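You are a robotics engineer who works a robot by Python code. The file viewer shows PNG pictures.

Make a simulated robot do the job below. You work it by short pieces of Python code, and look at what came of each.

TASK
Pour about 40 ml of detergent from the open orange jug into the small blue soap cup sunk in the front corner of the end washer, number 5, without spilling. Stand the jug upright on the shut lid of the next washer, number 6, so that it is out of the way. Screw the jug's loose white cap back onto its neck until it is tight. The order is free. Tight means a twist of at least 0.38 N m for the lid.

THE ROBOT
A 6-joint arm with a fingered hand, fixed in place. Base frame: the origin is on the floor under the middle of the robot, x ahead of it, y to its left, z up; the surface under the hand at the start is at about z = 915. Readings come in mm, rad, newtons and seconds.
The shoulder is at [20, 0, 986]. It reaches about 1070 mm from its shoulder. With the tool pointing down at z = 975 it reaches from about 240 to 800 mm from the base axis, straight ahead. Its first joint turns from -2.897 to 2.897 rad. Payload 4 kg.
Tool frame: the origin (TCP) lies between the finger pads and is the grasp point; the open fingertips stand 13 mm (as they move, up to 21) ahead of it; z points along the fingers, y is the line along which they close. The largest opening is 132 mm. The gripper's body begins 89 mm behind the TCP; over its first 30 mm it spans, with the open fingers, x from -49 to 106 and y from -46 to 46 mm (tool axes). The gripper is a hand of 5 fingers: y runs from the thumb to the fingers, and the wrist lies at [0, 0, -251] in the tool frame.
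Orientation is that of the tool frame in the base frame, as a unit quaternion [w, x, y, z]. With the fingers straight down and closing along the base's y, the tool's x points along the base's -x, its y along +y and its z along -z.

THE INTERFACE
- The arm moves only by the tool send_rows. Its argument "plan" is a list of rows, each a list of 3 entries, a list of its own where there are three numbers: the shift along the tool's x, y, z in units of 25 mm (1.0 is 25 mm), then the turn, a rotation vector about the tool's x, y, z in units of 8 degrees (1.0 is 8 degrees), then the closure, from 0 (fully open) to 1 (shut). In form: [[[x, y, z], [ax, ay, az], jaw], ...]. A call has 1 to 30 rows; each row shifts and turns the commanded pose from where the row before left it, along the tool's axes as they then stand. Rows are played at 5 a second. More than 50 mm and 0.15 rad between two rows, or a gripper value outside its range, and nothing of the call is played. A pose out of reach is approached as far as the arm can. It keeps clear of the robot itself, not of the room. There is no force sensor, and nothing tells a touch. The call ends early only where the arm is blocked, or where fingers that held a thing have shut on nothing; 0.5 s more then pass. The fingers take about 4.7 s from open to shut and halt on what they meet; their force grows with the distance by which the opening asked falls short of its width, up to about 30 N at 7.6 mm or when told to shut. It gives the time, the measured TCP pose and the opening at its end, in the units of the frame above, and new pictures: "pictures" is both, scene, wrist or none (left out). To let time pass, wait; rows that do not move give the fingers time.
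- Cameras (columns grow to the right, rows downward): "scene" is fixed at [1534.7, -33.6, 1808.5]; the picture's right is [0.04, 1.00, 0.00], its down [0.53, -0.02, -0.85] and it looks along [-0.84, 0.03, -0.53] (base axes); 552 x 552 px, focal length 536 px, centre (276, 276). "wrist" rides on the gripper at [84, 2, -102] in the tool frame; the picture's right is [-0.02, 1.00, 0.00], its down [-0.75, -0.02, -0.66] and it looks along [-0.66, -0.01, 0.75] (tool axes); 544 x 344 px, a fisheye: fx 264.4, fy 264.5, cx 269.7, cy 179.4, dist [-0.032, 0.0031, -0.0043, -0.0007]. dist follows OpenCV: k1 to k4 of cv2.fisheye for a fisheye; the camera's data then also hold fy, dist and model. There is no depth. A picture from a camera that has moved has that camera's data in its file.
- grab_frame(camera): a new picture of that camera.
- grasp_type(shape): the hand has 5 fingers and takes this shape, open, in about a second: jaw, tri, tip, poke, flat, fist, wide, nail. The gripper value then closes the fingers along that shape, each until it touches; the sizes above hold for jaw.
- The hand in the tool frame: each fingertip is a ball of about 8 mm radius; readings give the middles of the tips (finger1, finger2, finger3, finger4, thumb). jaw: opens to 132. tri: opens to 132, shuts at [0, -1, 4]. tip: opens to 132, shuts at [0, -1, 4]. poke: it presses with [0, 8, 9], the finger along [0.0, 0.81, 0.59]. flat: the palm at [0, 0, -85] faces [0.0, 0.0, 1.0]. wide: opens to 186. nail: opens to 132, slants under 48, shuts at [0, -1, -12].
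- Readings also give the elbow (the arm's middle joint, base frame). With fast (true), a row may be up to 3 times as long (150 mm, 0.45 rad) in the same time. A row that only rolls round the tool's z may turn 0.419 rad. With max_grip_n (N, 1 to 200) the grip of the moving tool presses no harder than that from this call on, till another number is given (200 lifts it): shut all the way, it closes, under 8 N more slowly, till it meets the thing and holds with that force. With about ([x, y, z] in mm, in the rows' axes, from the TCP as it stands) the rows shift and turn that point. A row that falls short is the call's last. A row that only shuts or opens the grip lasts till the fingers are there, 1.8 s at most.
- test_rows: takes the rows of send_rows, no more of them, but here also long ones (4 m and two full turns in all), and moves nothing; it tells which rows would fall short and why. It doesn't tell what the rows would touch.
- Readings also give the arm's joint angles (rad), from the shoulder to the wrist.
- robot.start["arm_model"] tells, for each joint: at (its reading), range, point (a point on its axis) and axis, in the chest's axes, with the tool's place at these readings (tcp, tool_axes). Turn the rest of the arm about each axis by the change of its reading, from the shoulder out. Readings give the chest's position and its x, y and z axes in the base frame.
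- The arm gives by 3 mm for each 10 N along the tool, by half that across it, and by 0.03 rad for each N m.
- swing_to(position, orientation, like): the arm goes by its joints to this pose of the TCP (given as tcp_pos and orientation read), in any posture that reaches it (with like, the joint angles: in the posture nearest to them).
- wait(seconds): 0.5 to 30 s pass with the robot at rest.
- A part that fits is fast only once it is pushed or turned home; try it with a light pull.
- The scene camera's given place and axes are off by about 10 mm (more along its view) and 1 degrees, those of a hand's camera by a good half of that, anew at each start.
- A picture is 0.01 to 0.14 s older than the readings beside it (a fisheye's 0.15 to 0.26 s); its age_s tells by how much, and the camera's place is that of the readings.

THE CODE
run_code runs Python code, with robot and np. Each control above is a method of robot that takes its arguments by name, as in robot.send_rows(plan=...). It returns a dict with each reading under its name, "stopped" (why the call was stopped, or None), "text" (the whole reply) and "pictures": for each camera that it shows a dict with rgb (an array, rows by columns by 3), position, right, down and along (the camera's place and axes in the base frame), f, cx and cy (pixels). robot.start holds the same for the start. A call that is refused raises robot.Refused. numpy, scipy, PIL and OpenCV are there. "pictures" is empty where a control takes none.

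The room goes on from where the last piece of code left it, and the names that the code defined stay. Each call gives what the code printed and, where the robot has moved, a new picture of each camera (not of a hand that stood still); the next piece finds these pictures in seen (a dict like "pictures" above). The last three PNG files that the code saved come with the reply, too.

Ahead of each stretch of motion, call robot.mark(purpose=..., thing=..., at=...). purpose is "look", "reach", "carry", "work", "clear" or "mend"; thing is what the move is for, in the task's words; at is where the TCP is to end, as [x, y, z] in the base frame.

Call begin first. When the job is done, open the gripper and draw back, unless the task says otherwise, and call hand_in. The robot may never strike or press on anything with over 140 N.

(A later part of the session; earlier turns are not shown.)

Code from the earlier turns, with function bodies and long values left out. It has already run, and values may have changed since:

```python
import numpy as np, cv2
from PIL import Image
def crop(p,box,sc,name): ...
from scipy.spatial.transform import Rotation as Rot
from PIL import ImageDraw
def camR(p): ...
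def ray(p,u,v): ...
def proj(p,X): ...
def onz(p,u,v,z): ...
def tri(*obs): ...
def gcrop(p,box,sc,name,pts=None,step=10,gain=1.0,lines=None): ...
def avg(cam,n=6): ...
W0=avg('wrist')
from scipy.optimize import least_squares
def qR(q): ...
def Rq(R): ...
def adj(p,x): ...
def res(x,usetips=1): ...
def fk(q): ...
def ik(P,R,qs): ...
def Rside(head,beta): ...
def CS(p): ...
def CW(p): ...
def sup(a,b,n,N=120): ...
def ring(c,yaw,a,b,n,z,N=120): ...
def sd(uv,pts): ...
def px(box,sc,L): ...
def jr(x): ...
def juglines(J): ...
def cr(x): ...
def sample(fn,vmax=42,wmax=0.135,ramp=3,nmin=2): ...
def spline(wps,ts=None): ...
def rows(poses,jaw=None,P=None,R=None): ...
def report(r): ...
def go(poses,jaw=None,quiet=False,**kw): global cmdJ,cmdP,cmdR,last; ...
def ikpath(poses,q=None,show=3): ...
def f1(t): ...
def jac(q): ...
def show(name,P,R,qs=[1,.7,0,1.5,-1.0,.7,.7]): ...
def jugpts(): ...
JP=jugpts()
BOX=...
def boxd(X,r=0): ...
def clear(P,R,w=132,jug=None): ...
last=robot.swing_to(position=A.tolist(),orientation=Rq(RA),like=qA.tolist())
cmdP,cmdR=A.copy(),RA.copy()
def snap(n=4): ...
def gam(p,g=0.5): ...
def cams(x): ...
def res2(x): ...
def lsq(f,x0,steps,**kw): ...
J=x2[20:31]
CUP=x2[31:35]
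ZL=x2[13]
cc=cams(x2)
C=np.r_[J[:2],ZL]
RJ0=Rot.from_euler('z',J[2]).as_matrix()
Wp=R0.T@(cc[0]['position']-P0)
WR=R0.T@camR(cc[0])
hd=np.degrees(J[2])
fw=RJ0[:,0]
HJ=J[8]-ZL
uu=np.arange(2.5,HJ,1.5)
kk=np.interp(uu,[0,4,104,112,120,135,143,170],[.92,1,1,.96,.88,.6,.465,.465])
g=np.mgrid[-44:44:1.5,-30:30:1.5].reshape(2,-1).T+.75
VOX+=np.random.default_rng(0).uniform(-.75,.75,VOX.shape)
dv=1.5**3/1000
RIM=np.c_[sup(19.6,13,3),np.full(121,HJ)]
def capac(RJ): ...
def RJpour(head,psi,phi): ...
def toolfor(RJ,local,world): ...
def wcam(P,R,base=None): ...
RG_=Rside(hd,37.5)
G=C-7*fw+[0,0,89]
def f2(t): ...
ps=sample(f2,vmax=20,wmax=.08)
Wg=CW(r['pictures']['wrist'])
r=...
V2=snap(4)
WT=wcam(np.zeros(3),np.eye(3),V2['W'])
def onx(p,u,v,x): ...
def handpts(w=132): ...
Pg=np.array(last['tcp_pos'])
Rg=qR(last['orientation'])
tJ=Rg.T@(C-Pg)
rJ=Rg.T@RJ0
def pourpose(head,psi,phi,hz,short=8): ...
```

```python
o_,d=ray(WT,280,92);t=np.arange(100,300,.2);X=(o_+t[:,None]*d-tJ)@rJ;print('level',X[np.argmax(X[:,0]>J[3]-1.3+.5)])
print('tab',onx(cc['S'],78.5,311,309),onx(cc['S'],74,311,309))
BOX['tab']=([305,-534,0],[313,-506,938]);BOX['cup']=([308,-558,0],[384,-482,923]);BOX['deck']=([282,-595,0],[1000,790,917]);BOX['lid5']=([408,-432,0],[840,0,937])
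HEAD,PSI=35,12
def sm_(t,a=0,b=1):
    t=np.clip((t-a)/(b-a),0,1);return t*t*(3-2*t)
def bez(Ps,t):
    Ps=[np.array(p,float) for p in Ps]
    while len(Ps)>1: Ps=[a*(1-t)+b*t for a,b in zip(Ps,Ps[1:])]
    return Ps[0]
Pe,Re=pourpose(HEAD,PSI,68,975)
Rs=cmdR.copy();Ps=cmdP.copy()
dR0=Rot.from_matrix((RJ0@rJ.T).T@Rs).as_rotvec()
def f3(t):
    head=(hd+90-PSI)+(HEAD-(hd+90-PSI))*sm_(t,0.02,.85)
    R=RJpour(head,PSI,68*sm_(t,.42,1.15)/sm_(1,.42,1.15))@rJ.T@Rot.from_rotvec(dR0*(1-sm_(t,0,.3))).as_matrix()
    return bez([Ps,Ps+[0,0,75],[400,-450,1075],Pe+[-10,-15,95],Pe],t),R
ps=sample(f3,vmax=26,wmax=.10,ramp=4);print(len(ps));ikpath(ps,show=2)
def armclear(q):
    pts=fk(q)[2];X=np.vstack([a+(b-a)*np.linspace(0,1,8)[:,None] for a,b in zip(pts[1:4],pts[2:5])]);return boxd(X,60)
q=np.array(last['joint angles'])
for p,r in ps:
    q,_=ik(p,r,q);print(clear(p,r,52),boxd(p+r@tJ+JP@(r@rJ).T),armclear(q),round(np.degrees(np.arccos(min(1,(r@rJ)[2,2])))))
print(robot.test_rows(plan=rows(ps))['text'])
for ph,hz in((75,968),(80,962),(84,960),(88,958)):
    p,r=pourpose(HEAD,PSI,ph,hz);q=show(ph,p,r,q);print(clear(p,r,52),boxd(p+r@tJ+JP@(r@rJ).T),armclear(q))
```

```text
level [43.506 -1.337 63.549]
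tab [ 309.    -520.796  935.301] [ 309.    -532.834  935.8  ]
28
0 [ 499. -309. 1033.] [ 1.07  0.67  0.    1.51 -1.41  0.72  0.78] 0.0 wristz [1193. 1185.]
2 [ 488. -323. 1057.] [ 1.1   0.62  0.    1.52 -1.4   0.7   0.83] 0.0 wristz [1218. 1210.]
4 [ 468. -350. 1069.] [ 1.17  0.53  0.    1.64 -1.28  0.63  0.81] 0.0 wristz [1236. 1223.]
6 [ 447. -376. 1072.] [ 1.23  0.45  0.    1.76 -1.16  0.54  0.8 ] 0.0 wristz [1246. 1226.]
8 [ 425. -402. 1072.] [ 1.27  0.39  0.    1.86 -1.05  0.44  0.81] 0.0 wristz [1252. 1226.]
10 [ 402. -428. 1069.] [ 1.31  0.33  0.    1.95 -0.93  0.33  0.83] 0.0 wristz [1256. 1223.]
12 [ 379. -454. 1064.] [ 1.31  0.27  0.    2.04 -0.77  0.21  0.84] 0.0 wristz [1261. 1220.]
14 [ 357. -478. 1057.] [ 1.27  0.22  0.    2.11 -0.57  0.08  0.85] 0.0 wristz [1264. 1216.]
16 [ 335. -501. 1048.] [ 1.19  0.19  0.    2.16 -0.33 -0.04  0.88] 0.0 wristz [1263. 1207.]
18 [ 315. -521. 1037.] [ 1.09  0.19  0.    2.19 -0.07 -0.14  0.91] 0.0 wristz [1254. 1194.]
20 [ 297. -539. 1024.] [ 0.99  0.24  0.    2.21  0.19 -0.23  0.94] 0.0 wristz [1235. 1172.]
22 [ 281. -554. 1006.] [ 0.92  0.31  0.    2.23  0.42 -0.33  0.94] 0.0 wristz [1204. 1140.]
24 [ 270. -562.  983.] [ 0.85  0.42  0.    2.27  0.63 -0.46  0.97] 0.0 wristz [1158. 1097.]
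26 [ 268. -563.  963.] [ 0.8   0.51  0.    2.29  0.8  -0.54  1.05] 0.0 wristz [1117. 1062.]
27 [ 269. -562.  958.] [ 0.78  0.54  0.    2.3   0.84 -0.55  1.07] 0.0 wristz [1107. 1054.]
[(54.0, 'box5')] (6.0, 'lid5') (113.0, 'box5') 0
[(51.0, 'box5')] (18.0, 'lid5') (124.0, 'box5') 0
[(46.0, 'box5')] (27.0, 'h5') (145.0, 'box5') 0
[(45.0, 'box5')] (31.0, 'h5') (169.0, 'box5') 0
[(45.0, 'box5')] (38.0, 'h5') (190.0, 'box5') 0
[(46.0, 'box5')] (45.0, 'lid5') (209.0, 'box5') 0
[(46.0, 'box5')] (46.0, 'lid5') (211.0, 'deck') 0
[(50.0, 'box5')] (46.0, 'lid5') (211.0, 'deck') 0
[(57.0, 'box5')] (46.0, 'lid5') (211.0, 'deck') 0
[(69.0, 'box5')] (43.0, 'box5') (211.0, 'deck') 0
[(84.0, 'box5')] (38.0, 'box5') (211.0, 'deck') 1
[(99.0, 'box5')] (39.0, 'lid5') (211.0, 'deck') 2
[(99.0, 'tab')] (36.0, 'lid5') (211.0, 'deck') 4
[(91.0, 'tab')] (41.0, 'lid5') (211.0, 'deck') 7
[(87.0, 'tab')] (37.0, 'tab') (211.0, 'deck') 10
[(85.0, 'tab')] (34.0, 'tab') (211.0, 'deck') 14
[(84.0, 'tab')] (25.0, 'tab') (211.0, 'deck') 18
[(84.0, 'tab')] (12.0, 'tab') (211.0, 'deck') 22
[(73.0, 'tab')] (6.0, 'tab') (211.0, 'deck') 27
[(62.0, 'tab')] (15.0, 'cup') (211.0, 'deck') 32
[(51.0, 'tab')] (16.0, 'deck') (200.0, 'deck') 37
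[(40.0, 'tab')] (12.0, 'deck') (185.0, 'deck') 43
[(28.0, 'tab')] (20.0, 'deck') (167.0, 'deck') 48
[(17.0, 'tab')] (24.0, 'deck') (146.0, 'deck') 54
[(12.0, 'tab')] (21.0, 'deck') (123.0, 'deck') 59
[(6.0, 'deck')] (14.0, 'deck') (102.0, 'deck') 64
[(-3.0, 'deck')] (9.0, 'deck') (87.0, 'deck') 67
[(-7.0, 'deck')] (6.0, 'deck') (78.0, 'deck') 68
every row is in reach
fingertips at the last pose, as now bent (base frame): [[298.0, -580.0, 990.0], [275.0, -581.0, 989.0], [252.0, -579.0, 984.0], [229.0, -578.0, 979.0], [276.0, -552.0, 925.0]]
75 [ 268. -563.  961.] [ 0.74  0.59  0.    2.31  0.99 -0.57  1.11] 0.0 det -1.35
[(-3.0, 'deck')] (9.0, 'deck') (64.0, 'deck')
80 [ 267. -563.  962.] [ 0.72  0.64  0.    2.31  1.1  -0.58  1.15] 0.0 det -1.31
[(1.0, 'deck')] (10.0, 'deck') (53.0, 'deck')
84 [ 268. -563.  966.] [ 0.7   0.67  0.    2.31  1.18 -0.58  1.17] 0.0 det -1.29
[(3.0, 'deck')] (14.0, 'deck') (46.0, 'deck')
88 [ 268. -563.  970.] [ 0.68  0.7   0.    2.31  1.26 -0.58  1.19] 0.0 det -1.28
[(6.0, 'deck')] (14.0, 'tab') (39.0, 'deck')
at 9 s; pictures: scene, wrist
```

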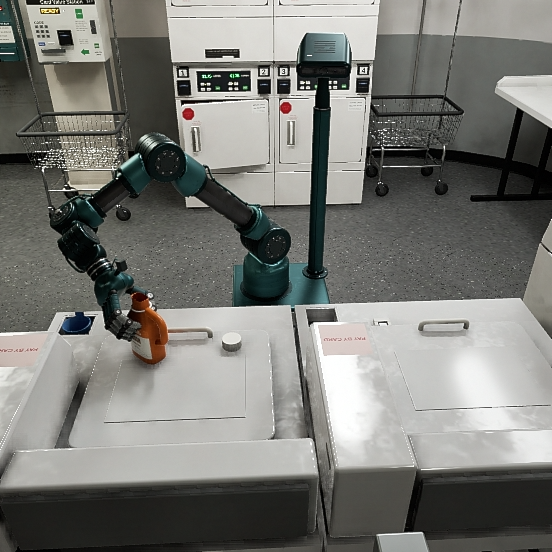

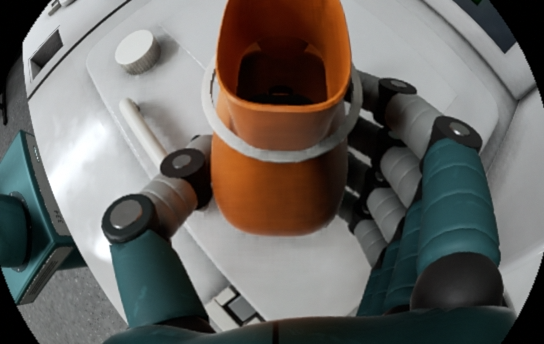

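```python
HEAD,PSI=80,16
Pe,Re=pourpose(HEAD,PSI,62,1010)
def f3(t):
    head=(hd+90-PSI)+(HEAD-(hd+90-PSI))*sm_(t,-.0,.75)
    R=RJpour(head,PSI,62*sm_(t,.36,1.2)/sm_(1,.36,1.2))@rJ.T@Rot.from_rotvec(dR0*(1-sm_(t,0,.3))).as_matrix()
    return bez([Ps,Ps+[0,0,70],[400,-440,1085],Pe+[0,10,95],Pe],t),R
ps=sample(f3,vmax=24,wmax=.10,ramp=4);print(len(ps));ikpath(ps,show=2)
q=np.array(last['joint angles'])
for p,r in ps:
    q,_=ik(p,r,q);print(clear(p,r,52),boxd(p+r@tJ+JP@(r@rJ).T),armclear(q),round(np.degrees(np.arccos(min(1,(r@rJ)[2,2])))))
print(robot.test_rows(plan=rows(ps))['text'])
for ph,hz in((75,984),(80,976),(84,972),(88,970)):
    p,r=pourpose(HEAD,PSI,ph,hz);q=show(ph,p,r,q);print(clear(p,r,52),boxd(p+r@tJ+JP@(r@rJ).T),armclear(q))
```

```text
22
0 [ 499. -309. 1032.] [ 1.07  0.67  0.    1.51 -1.41  0.72  0.77] 0.0 wristz [1193. 1185.]
2 [ 489. -322. 1056.] [ 1.1   0.64  0.    1.5  -1.42  0.71  0.84] 0.0 wristz [1216. 1209.]
4 [ 465. -357. 1072.] [ 1.18  0.58  0.    1.55 -1.37  0.67  0.85] 0.0 wristz [1235. 1226.]
6 [ 439. -396. 1078.] [ 1.26  0.54  0.    1.6  -1.3   0.63  0.86] 0.0 wristz [1244. 1232.]
8 [ 414. -435. 1078.] [ 1.32  0.49  0.    1.66 -1.19  0.57  0.79] 0.0 wristz [1252. 1235.]
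10 [ 390. -474. 1073.] [ 1.36  0.44  0.    1.73 -1.04  0.49  0.65] 0.0 wristz [1259. 1235.]
12 [ 367. -513. 1065.] [ 1.38  0.41  0.    1.79 -0.88  0.38  0.47] 0.0 wristz [1260. 1229.]
14 [ 349. -547. 1053.] [ 1.39  0.4   0.    1.85 -0.76  0.26  0.27] 0.0 wristz [1251. 1213.]
16 [ 334. -574. 1036.] [ 1.4   0.41  0.    1.91 -0.68  0.1   0.06] 0.0 wristz [1231. 1187.]
18 [ 325. -594. 1012.] [ 1.4   0.45  0.    1.98 -0.63 -0.1  -0.16] 0.0 wristz [1199. 1148.]
20 [ 322. -602.  991.] [ 1.39  0.49  0.    2.04 -0.62 -0.26 -0.3 ] 0.0 wristz [1170. 1114.]
21 [ 322. -603.  985.] [ 1.39  0.5   0.    2.05 -0.63 -0.3  -0.33] 0.0 wristz [1162. 1106.]
[(54.0, 'box5')] (6.0, 'lid5') (113.0, 'box5') 0
[(52.0, 'box5')] (17.0, 'lid5') (122.0, 'box5') 0
[(46.0, 'box5')] (27.0, 'h5') (141.0, 'box5') 0
[(43.0, 'box5')] (32.0, 'h5') (166.0, 'box5') 0
[(40.0, 'box5')] (43.0, 'h5') (189.0, 'box5') 0
[(41.0, 'box5')] (50.0, 'lid5') (209.0, 'box5') 0
[(41.0, 'box5')] (52.0, 'lid5') (211.0, 'deck') 0
[(49.0, 'box5')] (52.0, 'lid5') (211.0, 'deck') 1
[(61.0, 'box5')] (44.0, 'box5') (211.0, 'deck') 3
[(75.0, 'box5')] (40.0, 'box5') (211.0, 'deck') 7
[(88.0, 'box5')] (45.0, 'box5') (211.0, 'deck') 11
[(101.0, 'box5')] (51.0, 'tab') (211.0, 'deck') 15
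[(112.0, 'box5')] (43.0, 'tab') (211.0, 'deck') 20
[(101.0, 'tab')] (37.0, 'tab') (211.0, 'deck') 26
[(88.0, 'tab')] (37.0, 'cup') (211.0, 'deck') 31
[(75.0, 'tab')] (36.0, 'deck') (211.0, 'deck') 37
[(62.0, 'tab')] (34.0, 'deck') (211.0, 'deck') 43
[(49.0, 'tab')] (42.0, 'deck') (211.0, 'deck') 48
[(38.0, 'tab')] (43.0, 'deck') (201.0, 'tab') 54
[(28.0, 'tab')] (40.0, 'deck') (187.0, 'tab') 58
[(23.0, 'tab')] (34.0, 'deck') (175.0, 'deck') 61
[(19.0, 'cup')] (31.0, 'deck') (169.0, 'deck') 62
every row is in reach
fingertips at the last pose, as now bent (base frame): [[356.0, -597.0, 1016.0], [341.0, -614.0, 1014.0], [323.0, -630.0, 1008.0], [307.0, -644.0, 1002.0], [317.0, -587.0, 953.0]]
75 [ 321. -606.  978.] [ 1.38  0.54  0.    2.13 -0.65 -0.55 -0.58] 0.0 det -1.78
[(9.0, 'deck')] (28.0, 'deck') (138.0, 'deck')
80 [ 321. -606.  977.] [ 1.38  0.56  0.    2.16 -0.69 -0.64 -0.69] 0.0 det -1.58
[(5.0, 'deck')] (27.0, 'deck') (127.0, 'deck')
84 [ 321. -606.  978.] [ 1.38  0.58  0.    2.18 -0.72 -0.71 -0.78] 0.0 det -1.43
[(4.0, 'deck')] (27.0, 'deck') (120.0, 'deck')
88 [ 321. -605.  982.] [ 1.38  0.59  0.    2.19 -0.77 -0.78 -0.88] 0.0 det -1.28
[(6.0, 'deck')] (30.0, 'deck') (115.0, 'deck')
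at 9 s; pictures: scene, wrist
```

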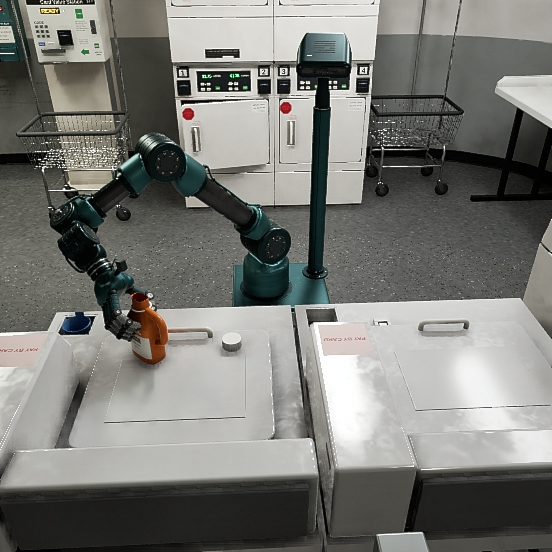

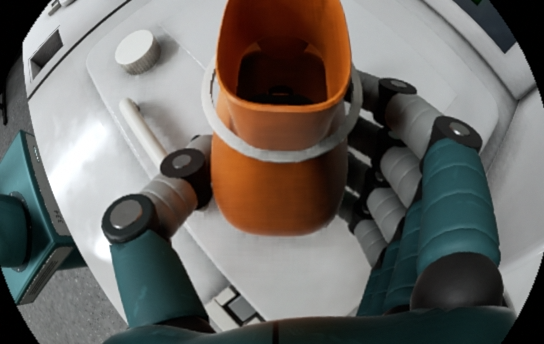

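```python
ps=sample(f3,vmax=21,wmax=.085,ramp=4);print(len(ps))
robot.mark(purpose='carry',thing='orange jug to the blue soap cup',at=Pe.round().tolist())
r=go(ps);print(r['fingertips'])
V3=snap(6);W3=CW(V3['W']);S3=CS(V3['S'])
def cupl(): return [ring(CUP[:2],0,CUP[3],CUP[3],2,CUP[2])]
gcrop(gam(W3,.6),(0,0,360,260),3.6,'a.png',lines=[proj(W3,L) for L in cupl()],step=20)
gcrop(gam(S3,.7),(10,240,140,350),8,'b.png')
```

```text
25
t 14.9 stop None P [ 322.5 -601.5  985.4] dP [0.6 1.1 0. ] dR(tool) [0.    0.002 0.001] w 50.5 q [1.395, 0.494, 0.0, 2.051, -0.628, -0.29, -0.333]
[[34.9, 29.6, 4.5], [11.9, 34.6, 4.7], [-11.7, 34.0, 4.8], [-34.2, 30.9, 4.3], [-0.4, -37.0, 3.3]]
scene noise 1.0794841711456766
wrist noise 5.215326450088989
at 15 s; pictures: scene, wrist, a.png, b.png
```

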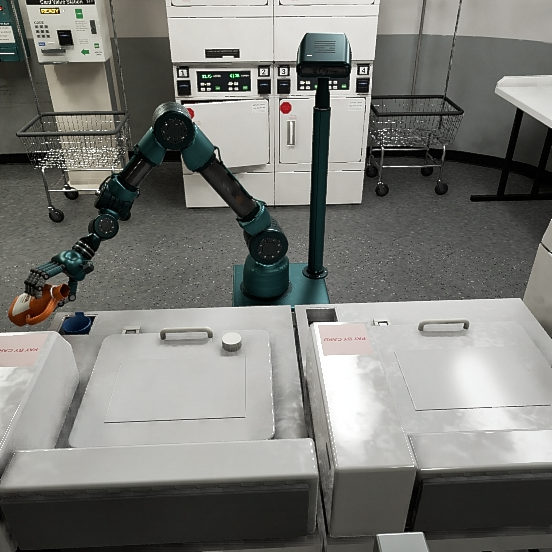

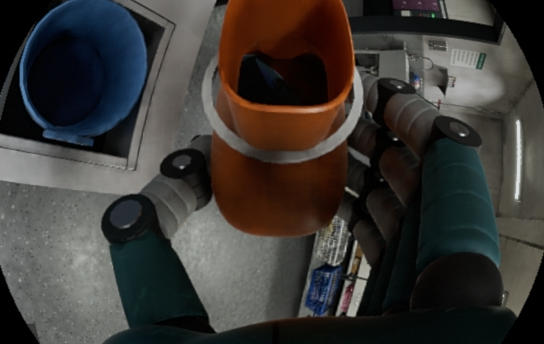

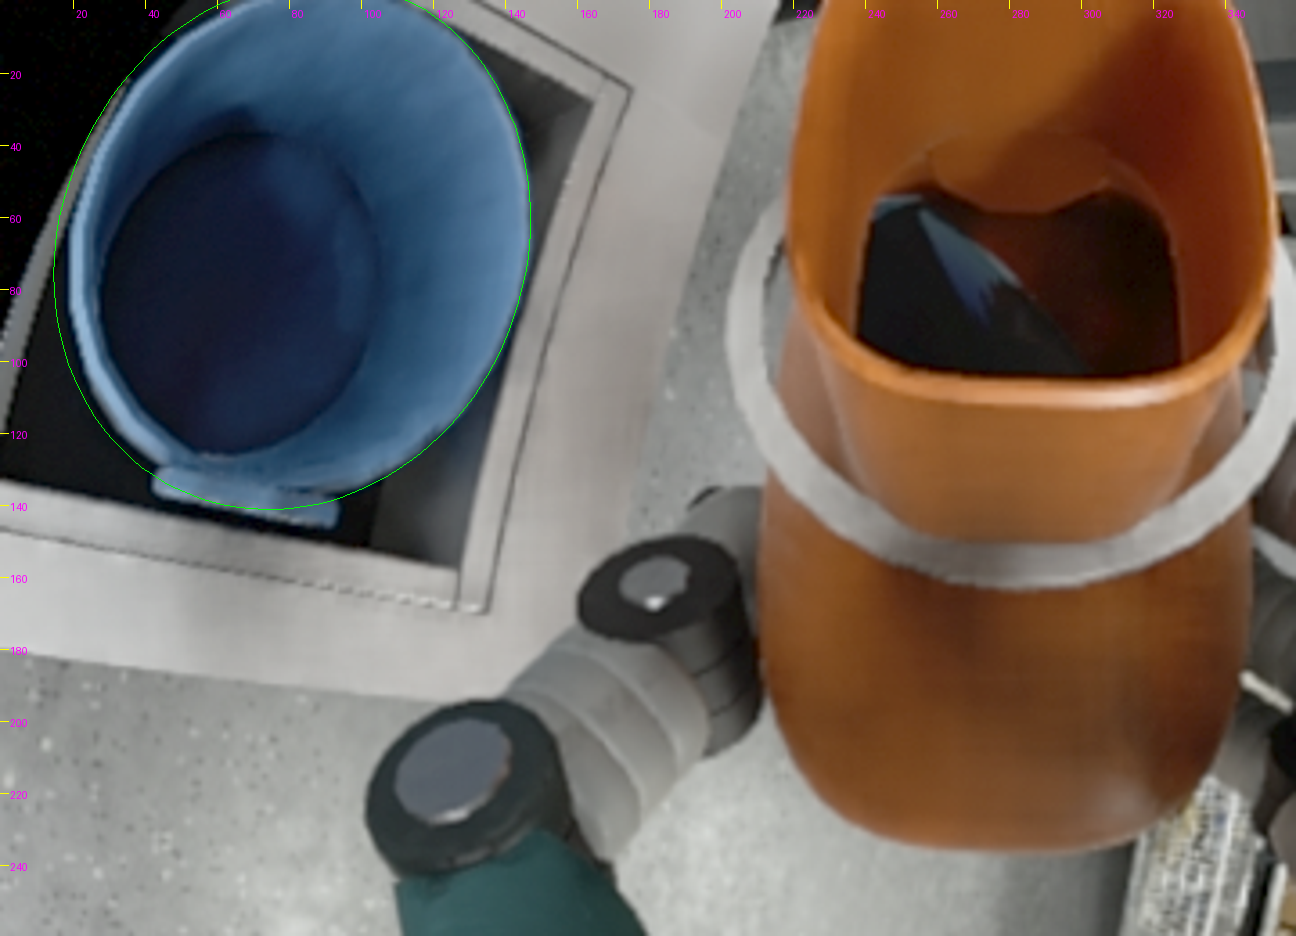

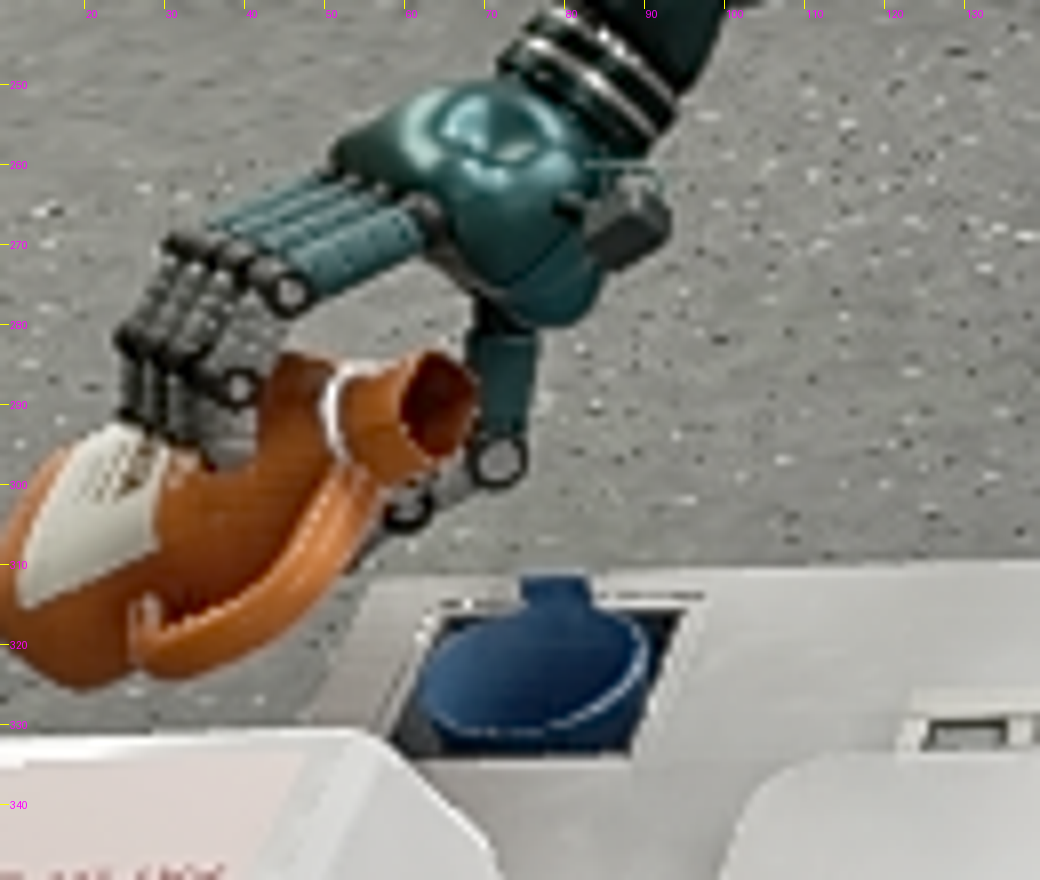

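```python
V3=snap(10);W3=CW(V3['W']);S3=CS(V3['S'])
gcrop(gam(W3,.6),(0,0,180,180),7,'a.png',step=10)
gcrop(gam(W3,.4),(215,25,350,115),8,'b.png',step=10)
print(W3['position'],robot.grab_frame(camera='wrist')['text'])
```

```text
scene noise 1.0789337986385297
wrist noise 1.2847993122001065
[ 306.107 -493.359 1049.494] taken
at 15 s; pictures: a.png, b.png
```

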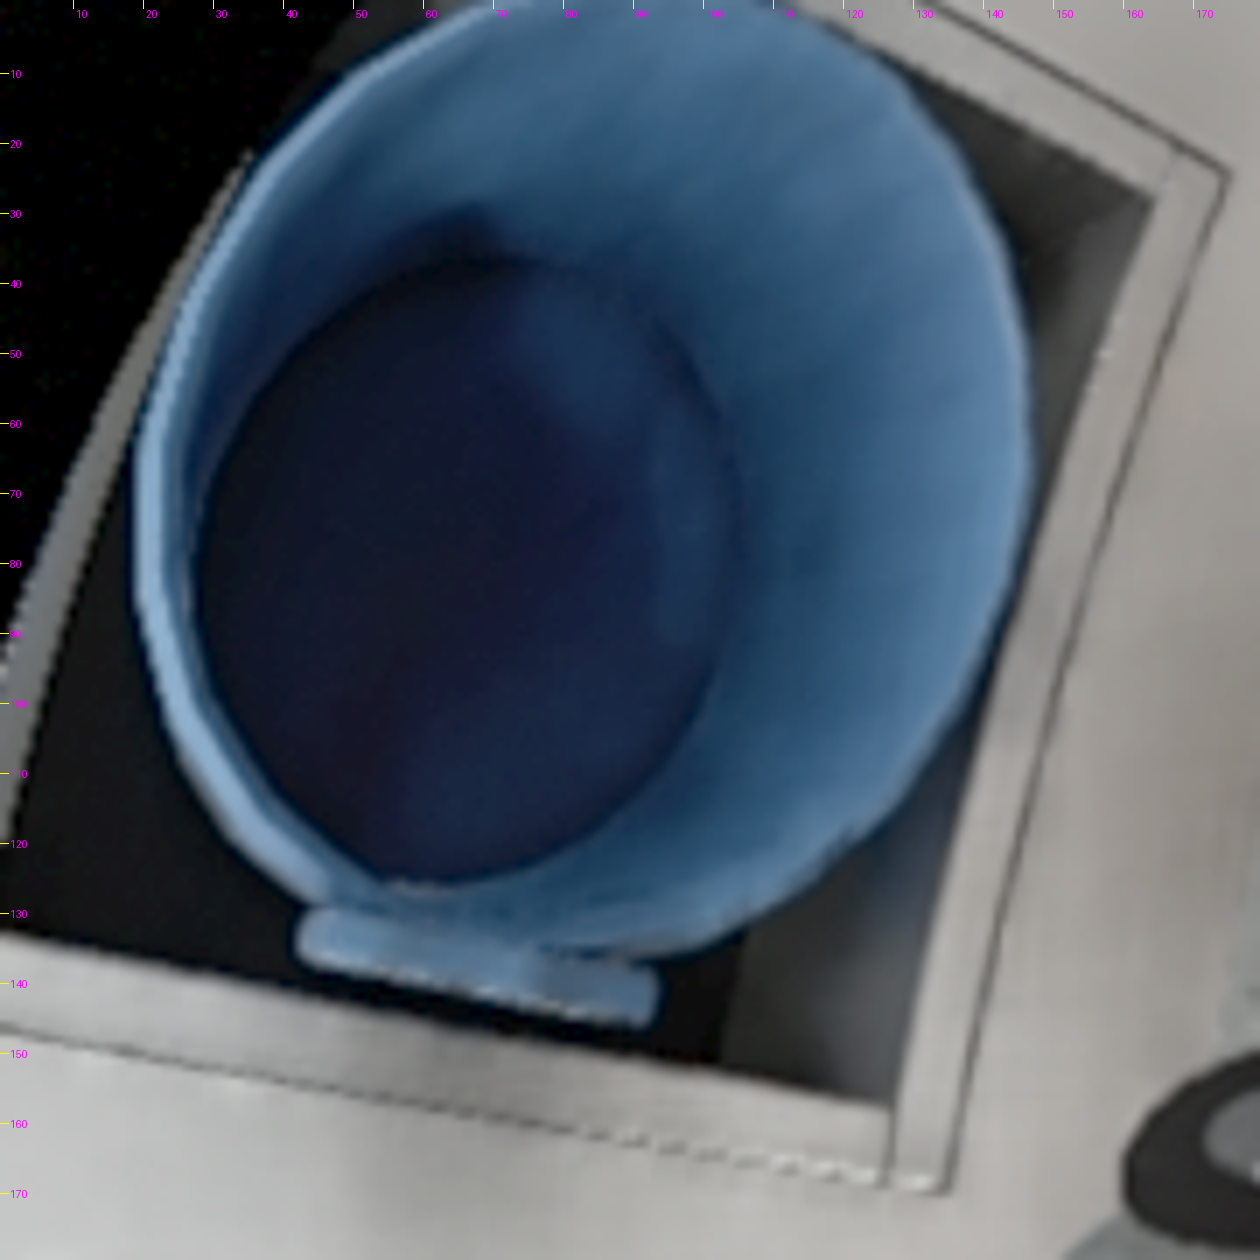

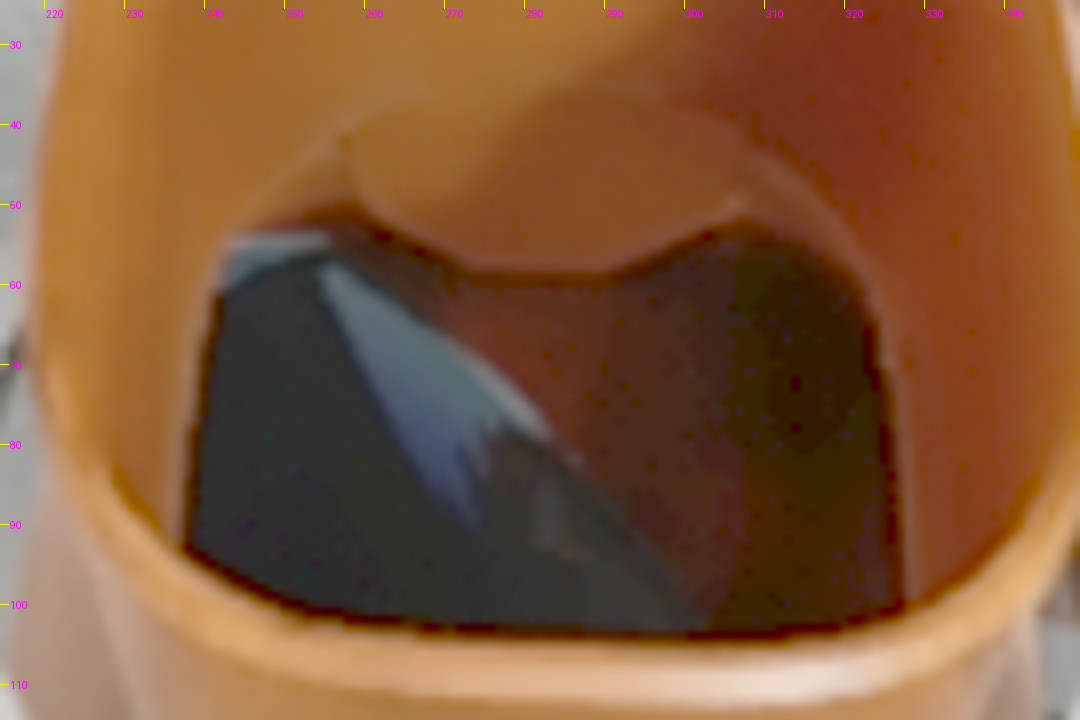

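```python
rimo=px((0,0),7,[(450,8),(345,80),(255,170),(180,320),(138,450),(133,560),(155,700),(220,830),(290,890),(740,925),(860,835),(965,700),(1022,560),(1033,430),(1005,250),(945,130),(850,30)])
rimi=px((0,0),7,[(355,93),(270,185),(200,325),(163,455),(162,560),(188,690),(250,800)])
bot=px((0,0),7,[(470,256),(380,285),(290,350),(225,445),(196,560),(212,680),(270,790),(350,868),(520,873),(620,808),(700,700),(742,560),(725,420),(655,315),(570,266)])
print('recA',onz(W3,127,158,916.7),'recD',onz(W3,164.3,28.3,916.7))
def circ(p,pts,z):
    X=np.array([onz(p,u,v,z) for u,v in pts])[:,:2]
    o=least_squares(lambda x:np.hypot(*(X-x[:2]).T)-x[2],[*X.mean(0),30]);return o.x,o.fun.std()
for z in(918,920,922): print('rim',z,circ(W3,rimo,z),np.mean([np.linalg.norm(onz(W3,u,v,z)[:2]-circ(W3,rimo,z)[0][:2]) for u,v in rimi]))
for z in(850,855,860,865,870,875): print('bot',z,circ(W3,bot,z))
P3=np.array(last['tcp_pos']);R3=qR(last['orientation']);RJ=R3@rJ
for u,v in px((215,25),8,[(345,262),(440,335),(520,400),(585,462),(650,545),(700,620)]):
    o_,d=ray(WT,u,v);t=np.arange(85,300,.2);X=(o_+t[:,None]*d-tJ)@rJ;k_=np.interp(X[:,2],uu,kk)
    k=np.argmax((np.abs(X[:,0]/(J[3]*k_-1))**3+np.abs(X[:,1]/(J[4]*k_-1))**3>1)&(X[:,2]<138));print(X[k],round((VOX@RJ[2]<X[k]@RJ[2]).sum()*dv))
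```

```text
recA [ 306.236 -560.618  916.7  ] recD [ 386.108 -560.792  916.7  ]
rim 918 (array([ 348.018, -521.627,   37.841]), np.float64(0.34139208875517196)) 35.64464256395878
rim 920 (array([ 347.381, -521.197,   37.266]), np.float64(0.3361995695700719)) 35.102493239217246
rim 922 (array([ 346.743, -520.767,   36.69 ]), np.float64(0.33100705038495215)) 34.56034391447951
bot 850 (array([ 353.202, -525.511,   33.297]), np.float64(0.5287545426818546))
bot 855 (array([ 352.022, -524.705,   32.462]), np.float64(0.5155021385341645))
bot 860 (array([ 350.841, -523.899,   31.628]), np.float64(0.5022497343864865))
bot 865 (array([ 349.661, -523.094,   30.793]), np.float64(0.4889973302388035))
bot 870 (array([ 348.48 , -522.288,   29.959]), np.float64(0.4757449260911001))
bot 875 (array([ 347.3  , -521.482,   29.124]), np.float64(0.46249252194341806))
[ 42.689  10.361 102.936] 273
[43.309  4.615 93.281] 274
[43.367 -0.807 84.693] 280
[43.244 -5.697 76.102] 281
[ 42.525 -11.257  64.314] 275
[ 40.877 -16.027  54.179] 271
at 15 s; pictures: none, as the robot has not moved
```

```python
CUP=np.array([347,-521,920.5,37.1]);ZB,RB=876,29.0
def cupr(h): return RB+(35-RB)*h/(CUP[2]-ZB)
def cupV(h): return np.pi*h/3*(RB**2+RB*cupr(h)+cupr(h)**2)/1000
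state=np.array([62,1010,8.])
def tiltpath(ph,hz,sh,**kw):
    a=state.copy();b=np.array([ph,hz,sh],float)
    return sample(lambda t:pourpose(HEAD,PSI,*(a+(b-a)*t)),**kw),b
ps,nb=tiltpath(79,979,3,vmax=8,wmax=.04,ramp=3)
print([clear(p,r,52) for p,r in ps])
robot.mark(purpose='work',thing='pour detergent into the blue soap cup',at=ps[-1][0].round().tolist())
r=go(ps);state=nb
def tiltnow(r): return np.degrees(np.arccos((qR(r['orientation'])@rJ)[2,2]))
print('tilt',tiltnow(r))
def snap(n=4):
    robot.grab_frame(camera='wrist');robot.grab_frame(camera='wrist')
    return dict(S=avg('scene',n),W=avg('wrist',n),r=last)
def cupl(hs=(0,14.2)): return [ring(CUP[:2],0,CUP[3],CUP[3],2,CUP[2])]+[ring(CUP[:2],0,cupr(h),cupr(h),2,ZB+h) for h in hs]
V4=snap(6);W4=CW(V4['W']);S4=CS(V4['S'])
gcrop(gam(W4,.5),(0,0,360,200),3.6,'a.png',pts=np.vstack([proj(W4,L[::3]) for L in cupl()]),step=20)
gcrop(gam(S4,.7),(10,260,140,350),8,'b.png')
```

```text
[[(19.0, 'cup')], [(18.0, 'cup')], [(17.0, 'cup')], [(16.0, 'cup')], [(14.0, 'deck')], [(13.0, 'deck')], [(11.0, 'deck')], [(9.0, 'deck')], [(8.0, 'deck')], [(7.0, 'deck')]]
t 17.4 stop None P [ 322.1 -601.7  978.2] dP [-0.8  1.1 -0. ] dR(tool) [-0.     0.005  0.   ] w 50.5 q [1.377, 0.552, 0.0, 2.161, -0.679, -0.627, -0.665]
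tilt 78.91520845803879
scene noise 1.0787586584512654
wrist noise 3.194866014059646
at 17 s; pictures: scene, wrist, a.png, b.png
```

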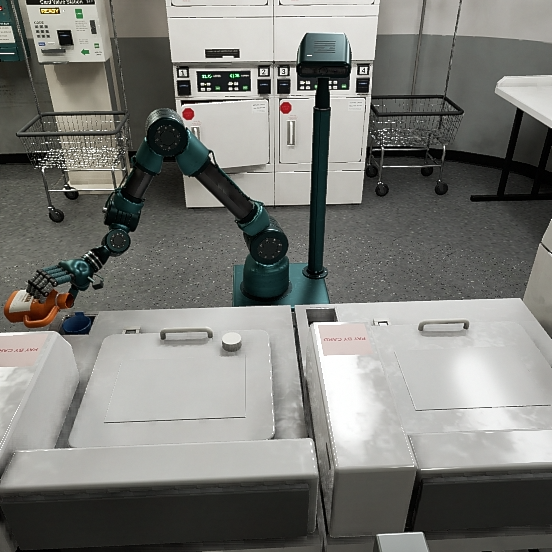

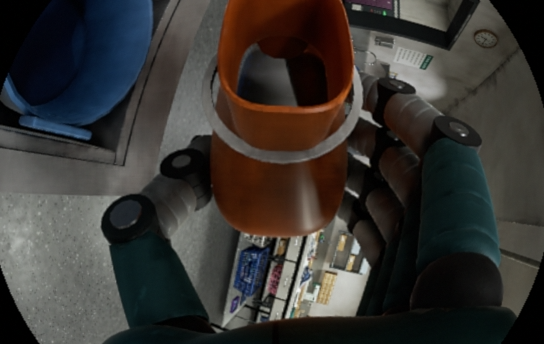

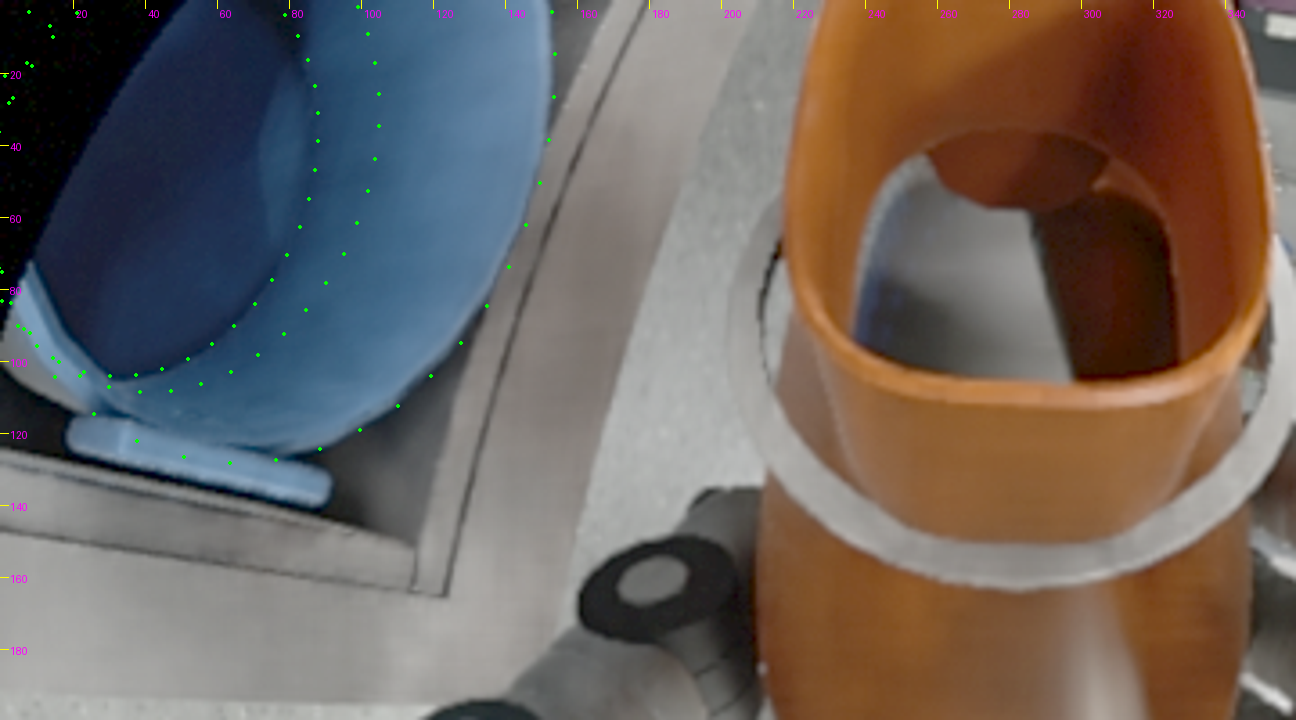

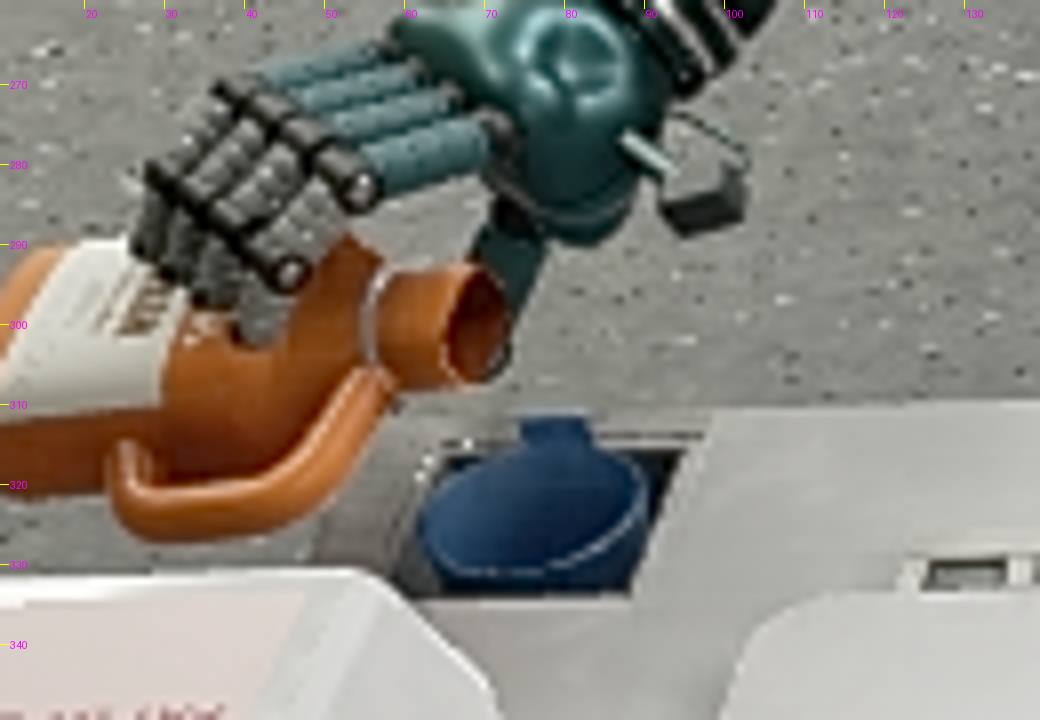

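```python
from scipy.ndimage import map_coordinates, gaussian_filter
ANG=np.arange(-150,10,1.0);HS=np.arange(-6,50,.1)
def unwrap(p):
    A_,H_=np.meshgrid(np.radians(ANG),HS);r_=cupr(H_)
    uv=proj(p,np.c_[(CUP[0]+r_*np.cos(A_)).ravel(),(CUP[1]+r_*np.sin(A_)).ravel(),(ZB+H_).ravel()])
    return np.stack([map_coordinates(p['rgb'][...,c].astype(float),[uv[:,1],uv[:,0]],order=1).reshape(A_.shape) for c in range(3)],-1)
def showun(ps,name):
    ims=[cv2.resize((255*(unwrap(p)[::-1]/255)**.5).astype(np.uint8),(400,len(HS))) for p in ps]
    im=Image.fromarray(np.hstack(ims));d=ImageDraw.Draw(im)
    for h in range(0,50,5):
        y=(HS[-1]-h)*10
        for k in range(len(ps)): d.line([400*k,y,400*k+14,y],fill=(255,255,0));d.text((400*k+16,y-5),str(h),fill=(255,255,0));d.line([400*k+197,y,400*k+203,y],fill=(255,255,0))
    im.save(name)
V4=snap(6);W4=CW(V4['W'])
ps,nb=tiltpath(82.6,975.5,2,vmax=3,wmax=.012,ramp=3);print(len(ps),clear(*ps[-1],52))
r=go(ps+[ps[-1]]*3,pictures='both');state=nb;print('tilt',tiltnow(r))
W5=CW(r['pictures']['wrist']);S5=CS(r['pictures']['scene'])
gcrop(gam(W5,.5),(0,0,360,200),3.6,'a.png',step=20)
gcrop(gam(S5,.7),(10,260,140,350),8,'b.png')
showun([W3,W4,W5],'c.png')
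```

```text
scene noise 1.0796306578196786
wrist noise 5.571489928460088
8 [(7.0, 'deck')]
t 19.7 stop None P [ 324.1 -603.7  979.7] dP [ 1.  -2.  -0.2] dR(tool) [-0.003  0.002  0.001] w 50.2 q [1.375, 0.564, 0.0, 2.18, -0.709, -0.693, -0.747]
tilt 82.61262835932402
at 20 s; pictures: scene, wrist, a.png, b.png, c.png
```

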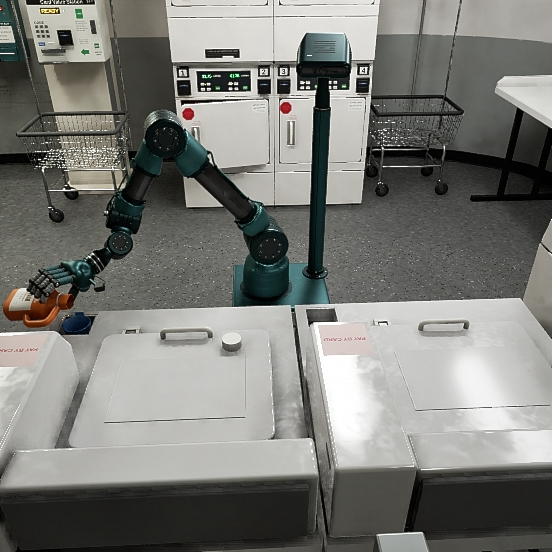

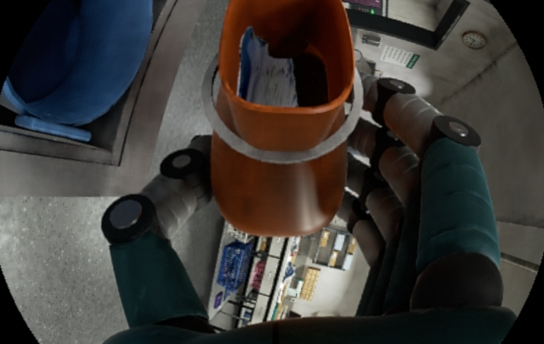

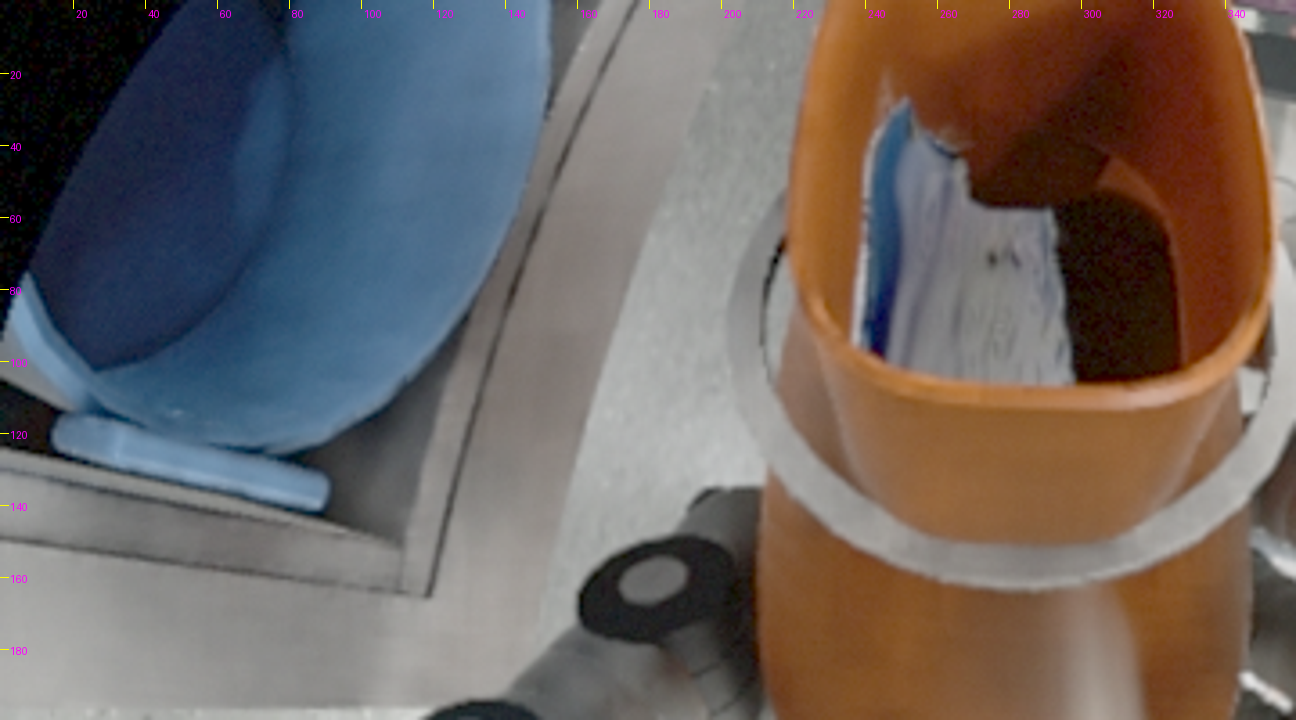

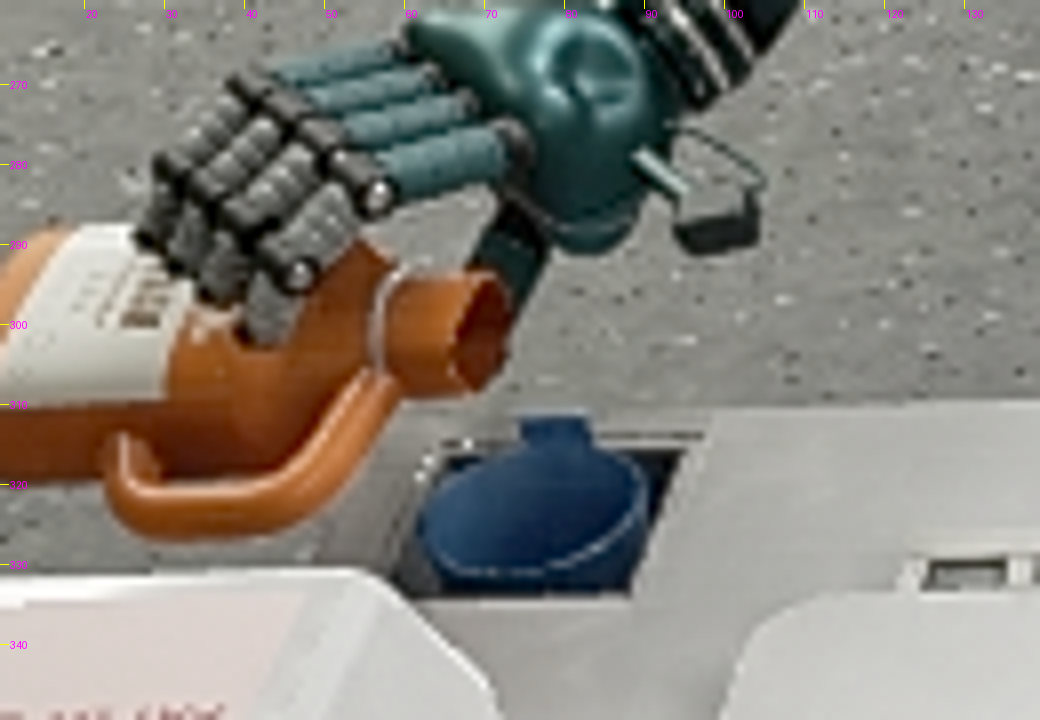

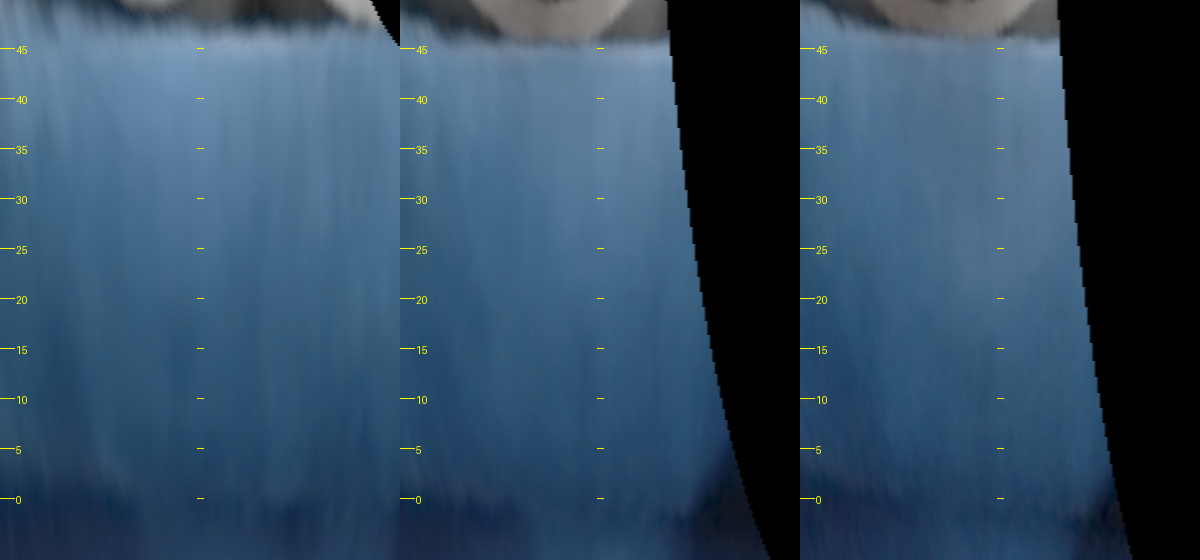

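```python
V5=snap(6);W5=CW(V5['W'])
RJ=qR(last['orientation'])@rJ;lp=RIM[np.argmin(RIM@RJ[2])]
pts=np.array([[lp[0],lp[1],u] for u in(143,148,153,158,163,169)]);print(proj(WT,tJ+pts@rJ.T))
gcrop(gam(W5,.6),(195,0,375,245),4.5,'a.png',pts=proj(WT,tJ+pts@rJ.T))
def edges(p):
    a=p['rgb'].astype(float);o=(a[...,0]-a[...,2])/(a.sum(-1)+10);out=[]
    for v in(20,40,205,215):
        x=o[v-2:v+3].mean(0);k=np.where(x[190:380]>.25)[0]+190;l,r=k[0],k[-1]
        out.append((round(l-(x[l]-.25)/(x[l]-x[l-1]),1),round(r+(x[r]-.25)/(x[r]-x[r+1]),1)))
    return np.array(out).ravel()
for V in(V2,V3,V4,V5): print(edges(V['W']),V['r']['fingertips'])
```

```text
scene noise 1.0776208257273026
wrist noise 1.0906191651781103
[[244.215  59.45 ]
 [242.485  50.192]
 [240.595  40.059]
 [238.53   28.963]
 [236.274  16.816]
 [233.298   0.74 ]]
[222.1 344.7 218.2 348.4 198.1 333.2 224.8 329.9] [[34.9, 29.6, 4.5], [11.9, 34.6, 4.7], [-11.7, 34.0, 4.8], [-35.1, 31.8, 5.1], [-0.9, -35.7, 3.5]]
[223.5 348.6 219.6 350.8 218.  338.8 223.6 333.3] [[34.9, 29.6, 4.5], [11.9, 34.6, 4.7], [-11.7, 34.0, 4.8], [-34.2, 30.9, 4.3], [-0.4, -37.0, 3.3]]
[222.8 346.6 219.1 350.1 217.6 339.5 223.2 333.7] [[34.9, 29.6, 4.5], [11.9, 34.6, 4.7], [-11.7, 34.0, 4.8], [-34.2, 30.9, 4.3], [-0.4, -37.0, 3.3]]
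[223.4 347.8 220.  351.1 218.  339.5 223.  333.4] [[35.0, 30.0, 6.3], [11.9, 34.6, 4.7], [-11.7, 34.0, 4.8], [-34.6, 31.3, 6.1], [-0.4, -37.0, 3.3]]
at 22 s; pictures: a.png
```

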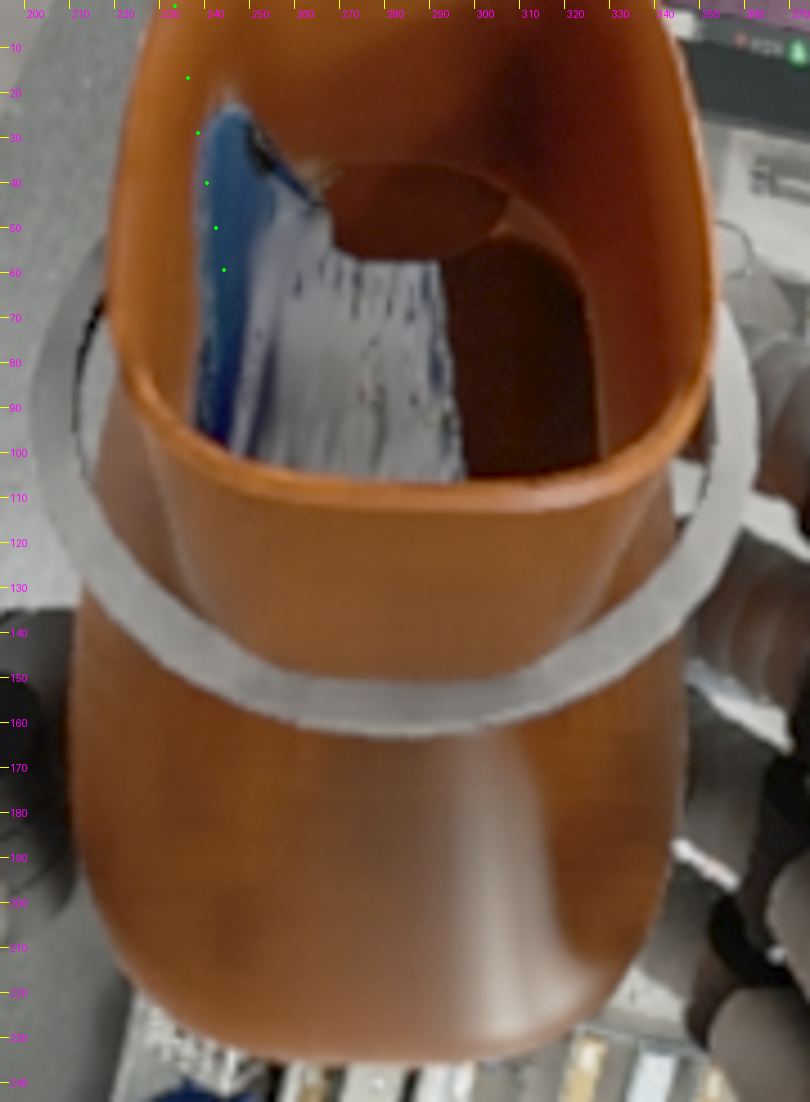

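```python
LOG=[]
def rec(r):
    LOG.append((r['clock'],tiltnow(r),CW(r['pictures']['wrist']),CS(r['pictures']['scene']) if 'scene' in r['pictures'] else None));return LOG[-1]
ps,nb=tiltpath(84.6,974,1,vmax=3,wmax=.008,ramp=2);print(len(ps),clear(*ps[-1],52))
r=go(ps+[ps[-1]]*4,pictures='both');state=nb;e=rec(r);print(e[:2])
gcrop(gam(e[2],.5),(0,0,360,200),3.6,'a.png',step=20)
gcrop(gam(e[3],.7),(10,260,140,350),8,'b.png')
showun([W5,e[2]],'c.png')
```

```text
6 [(7.0, 'deck')]
t 23.6 stop None P [ 322.9 -599.2  979.3] dP [-0.4  1.3 -1.9] dR(tool) [0.001 0.002 0.003] w 50.2 q [1.375, 0.569, 0.0, 2.196, -0.73, -0.73, -0.796]
(23.6, np.float64(84.42884385296435))
at 24 s; pictures: scene, wrist, a.png, b.png, c.png
```

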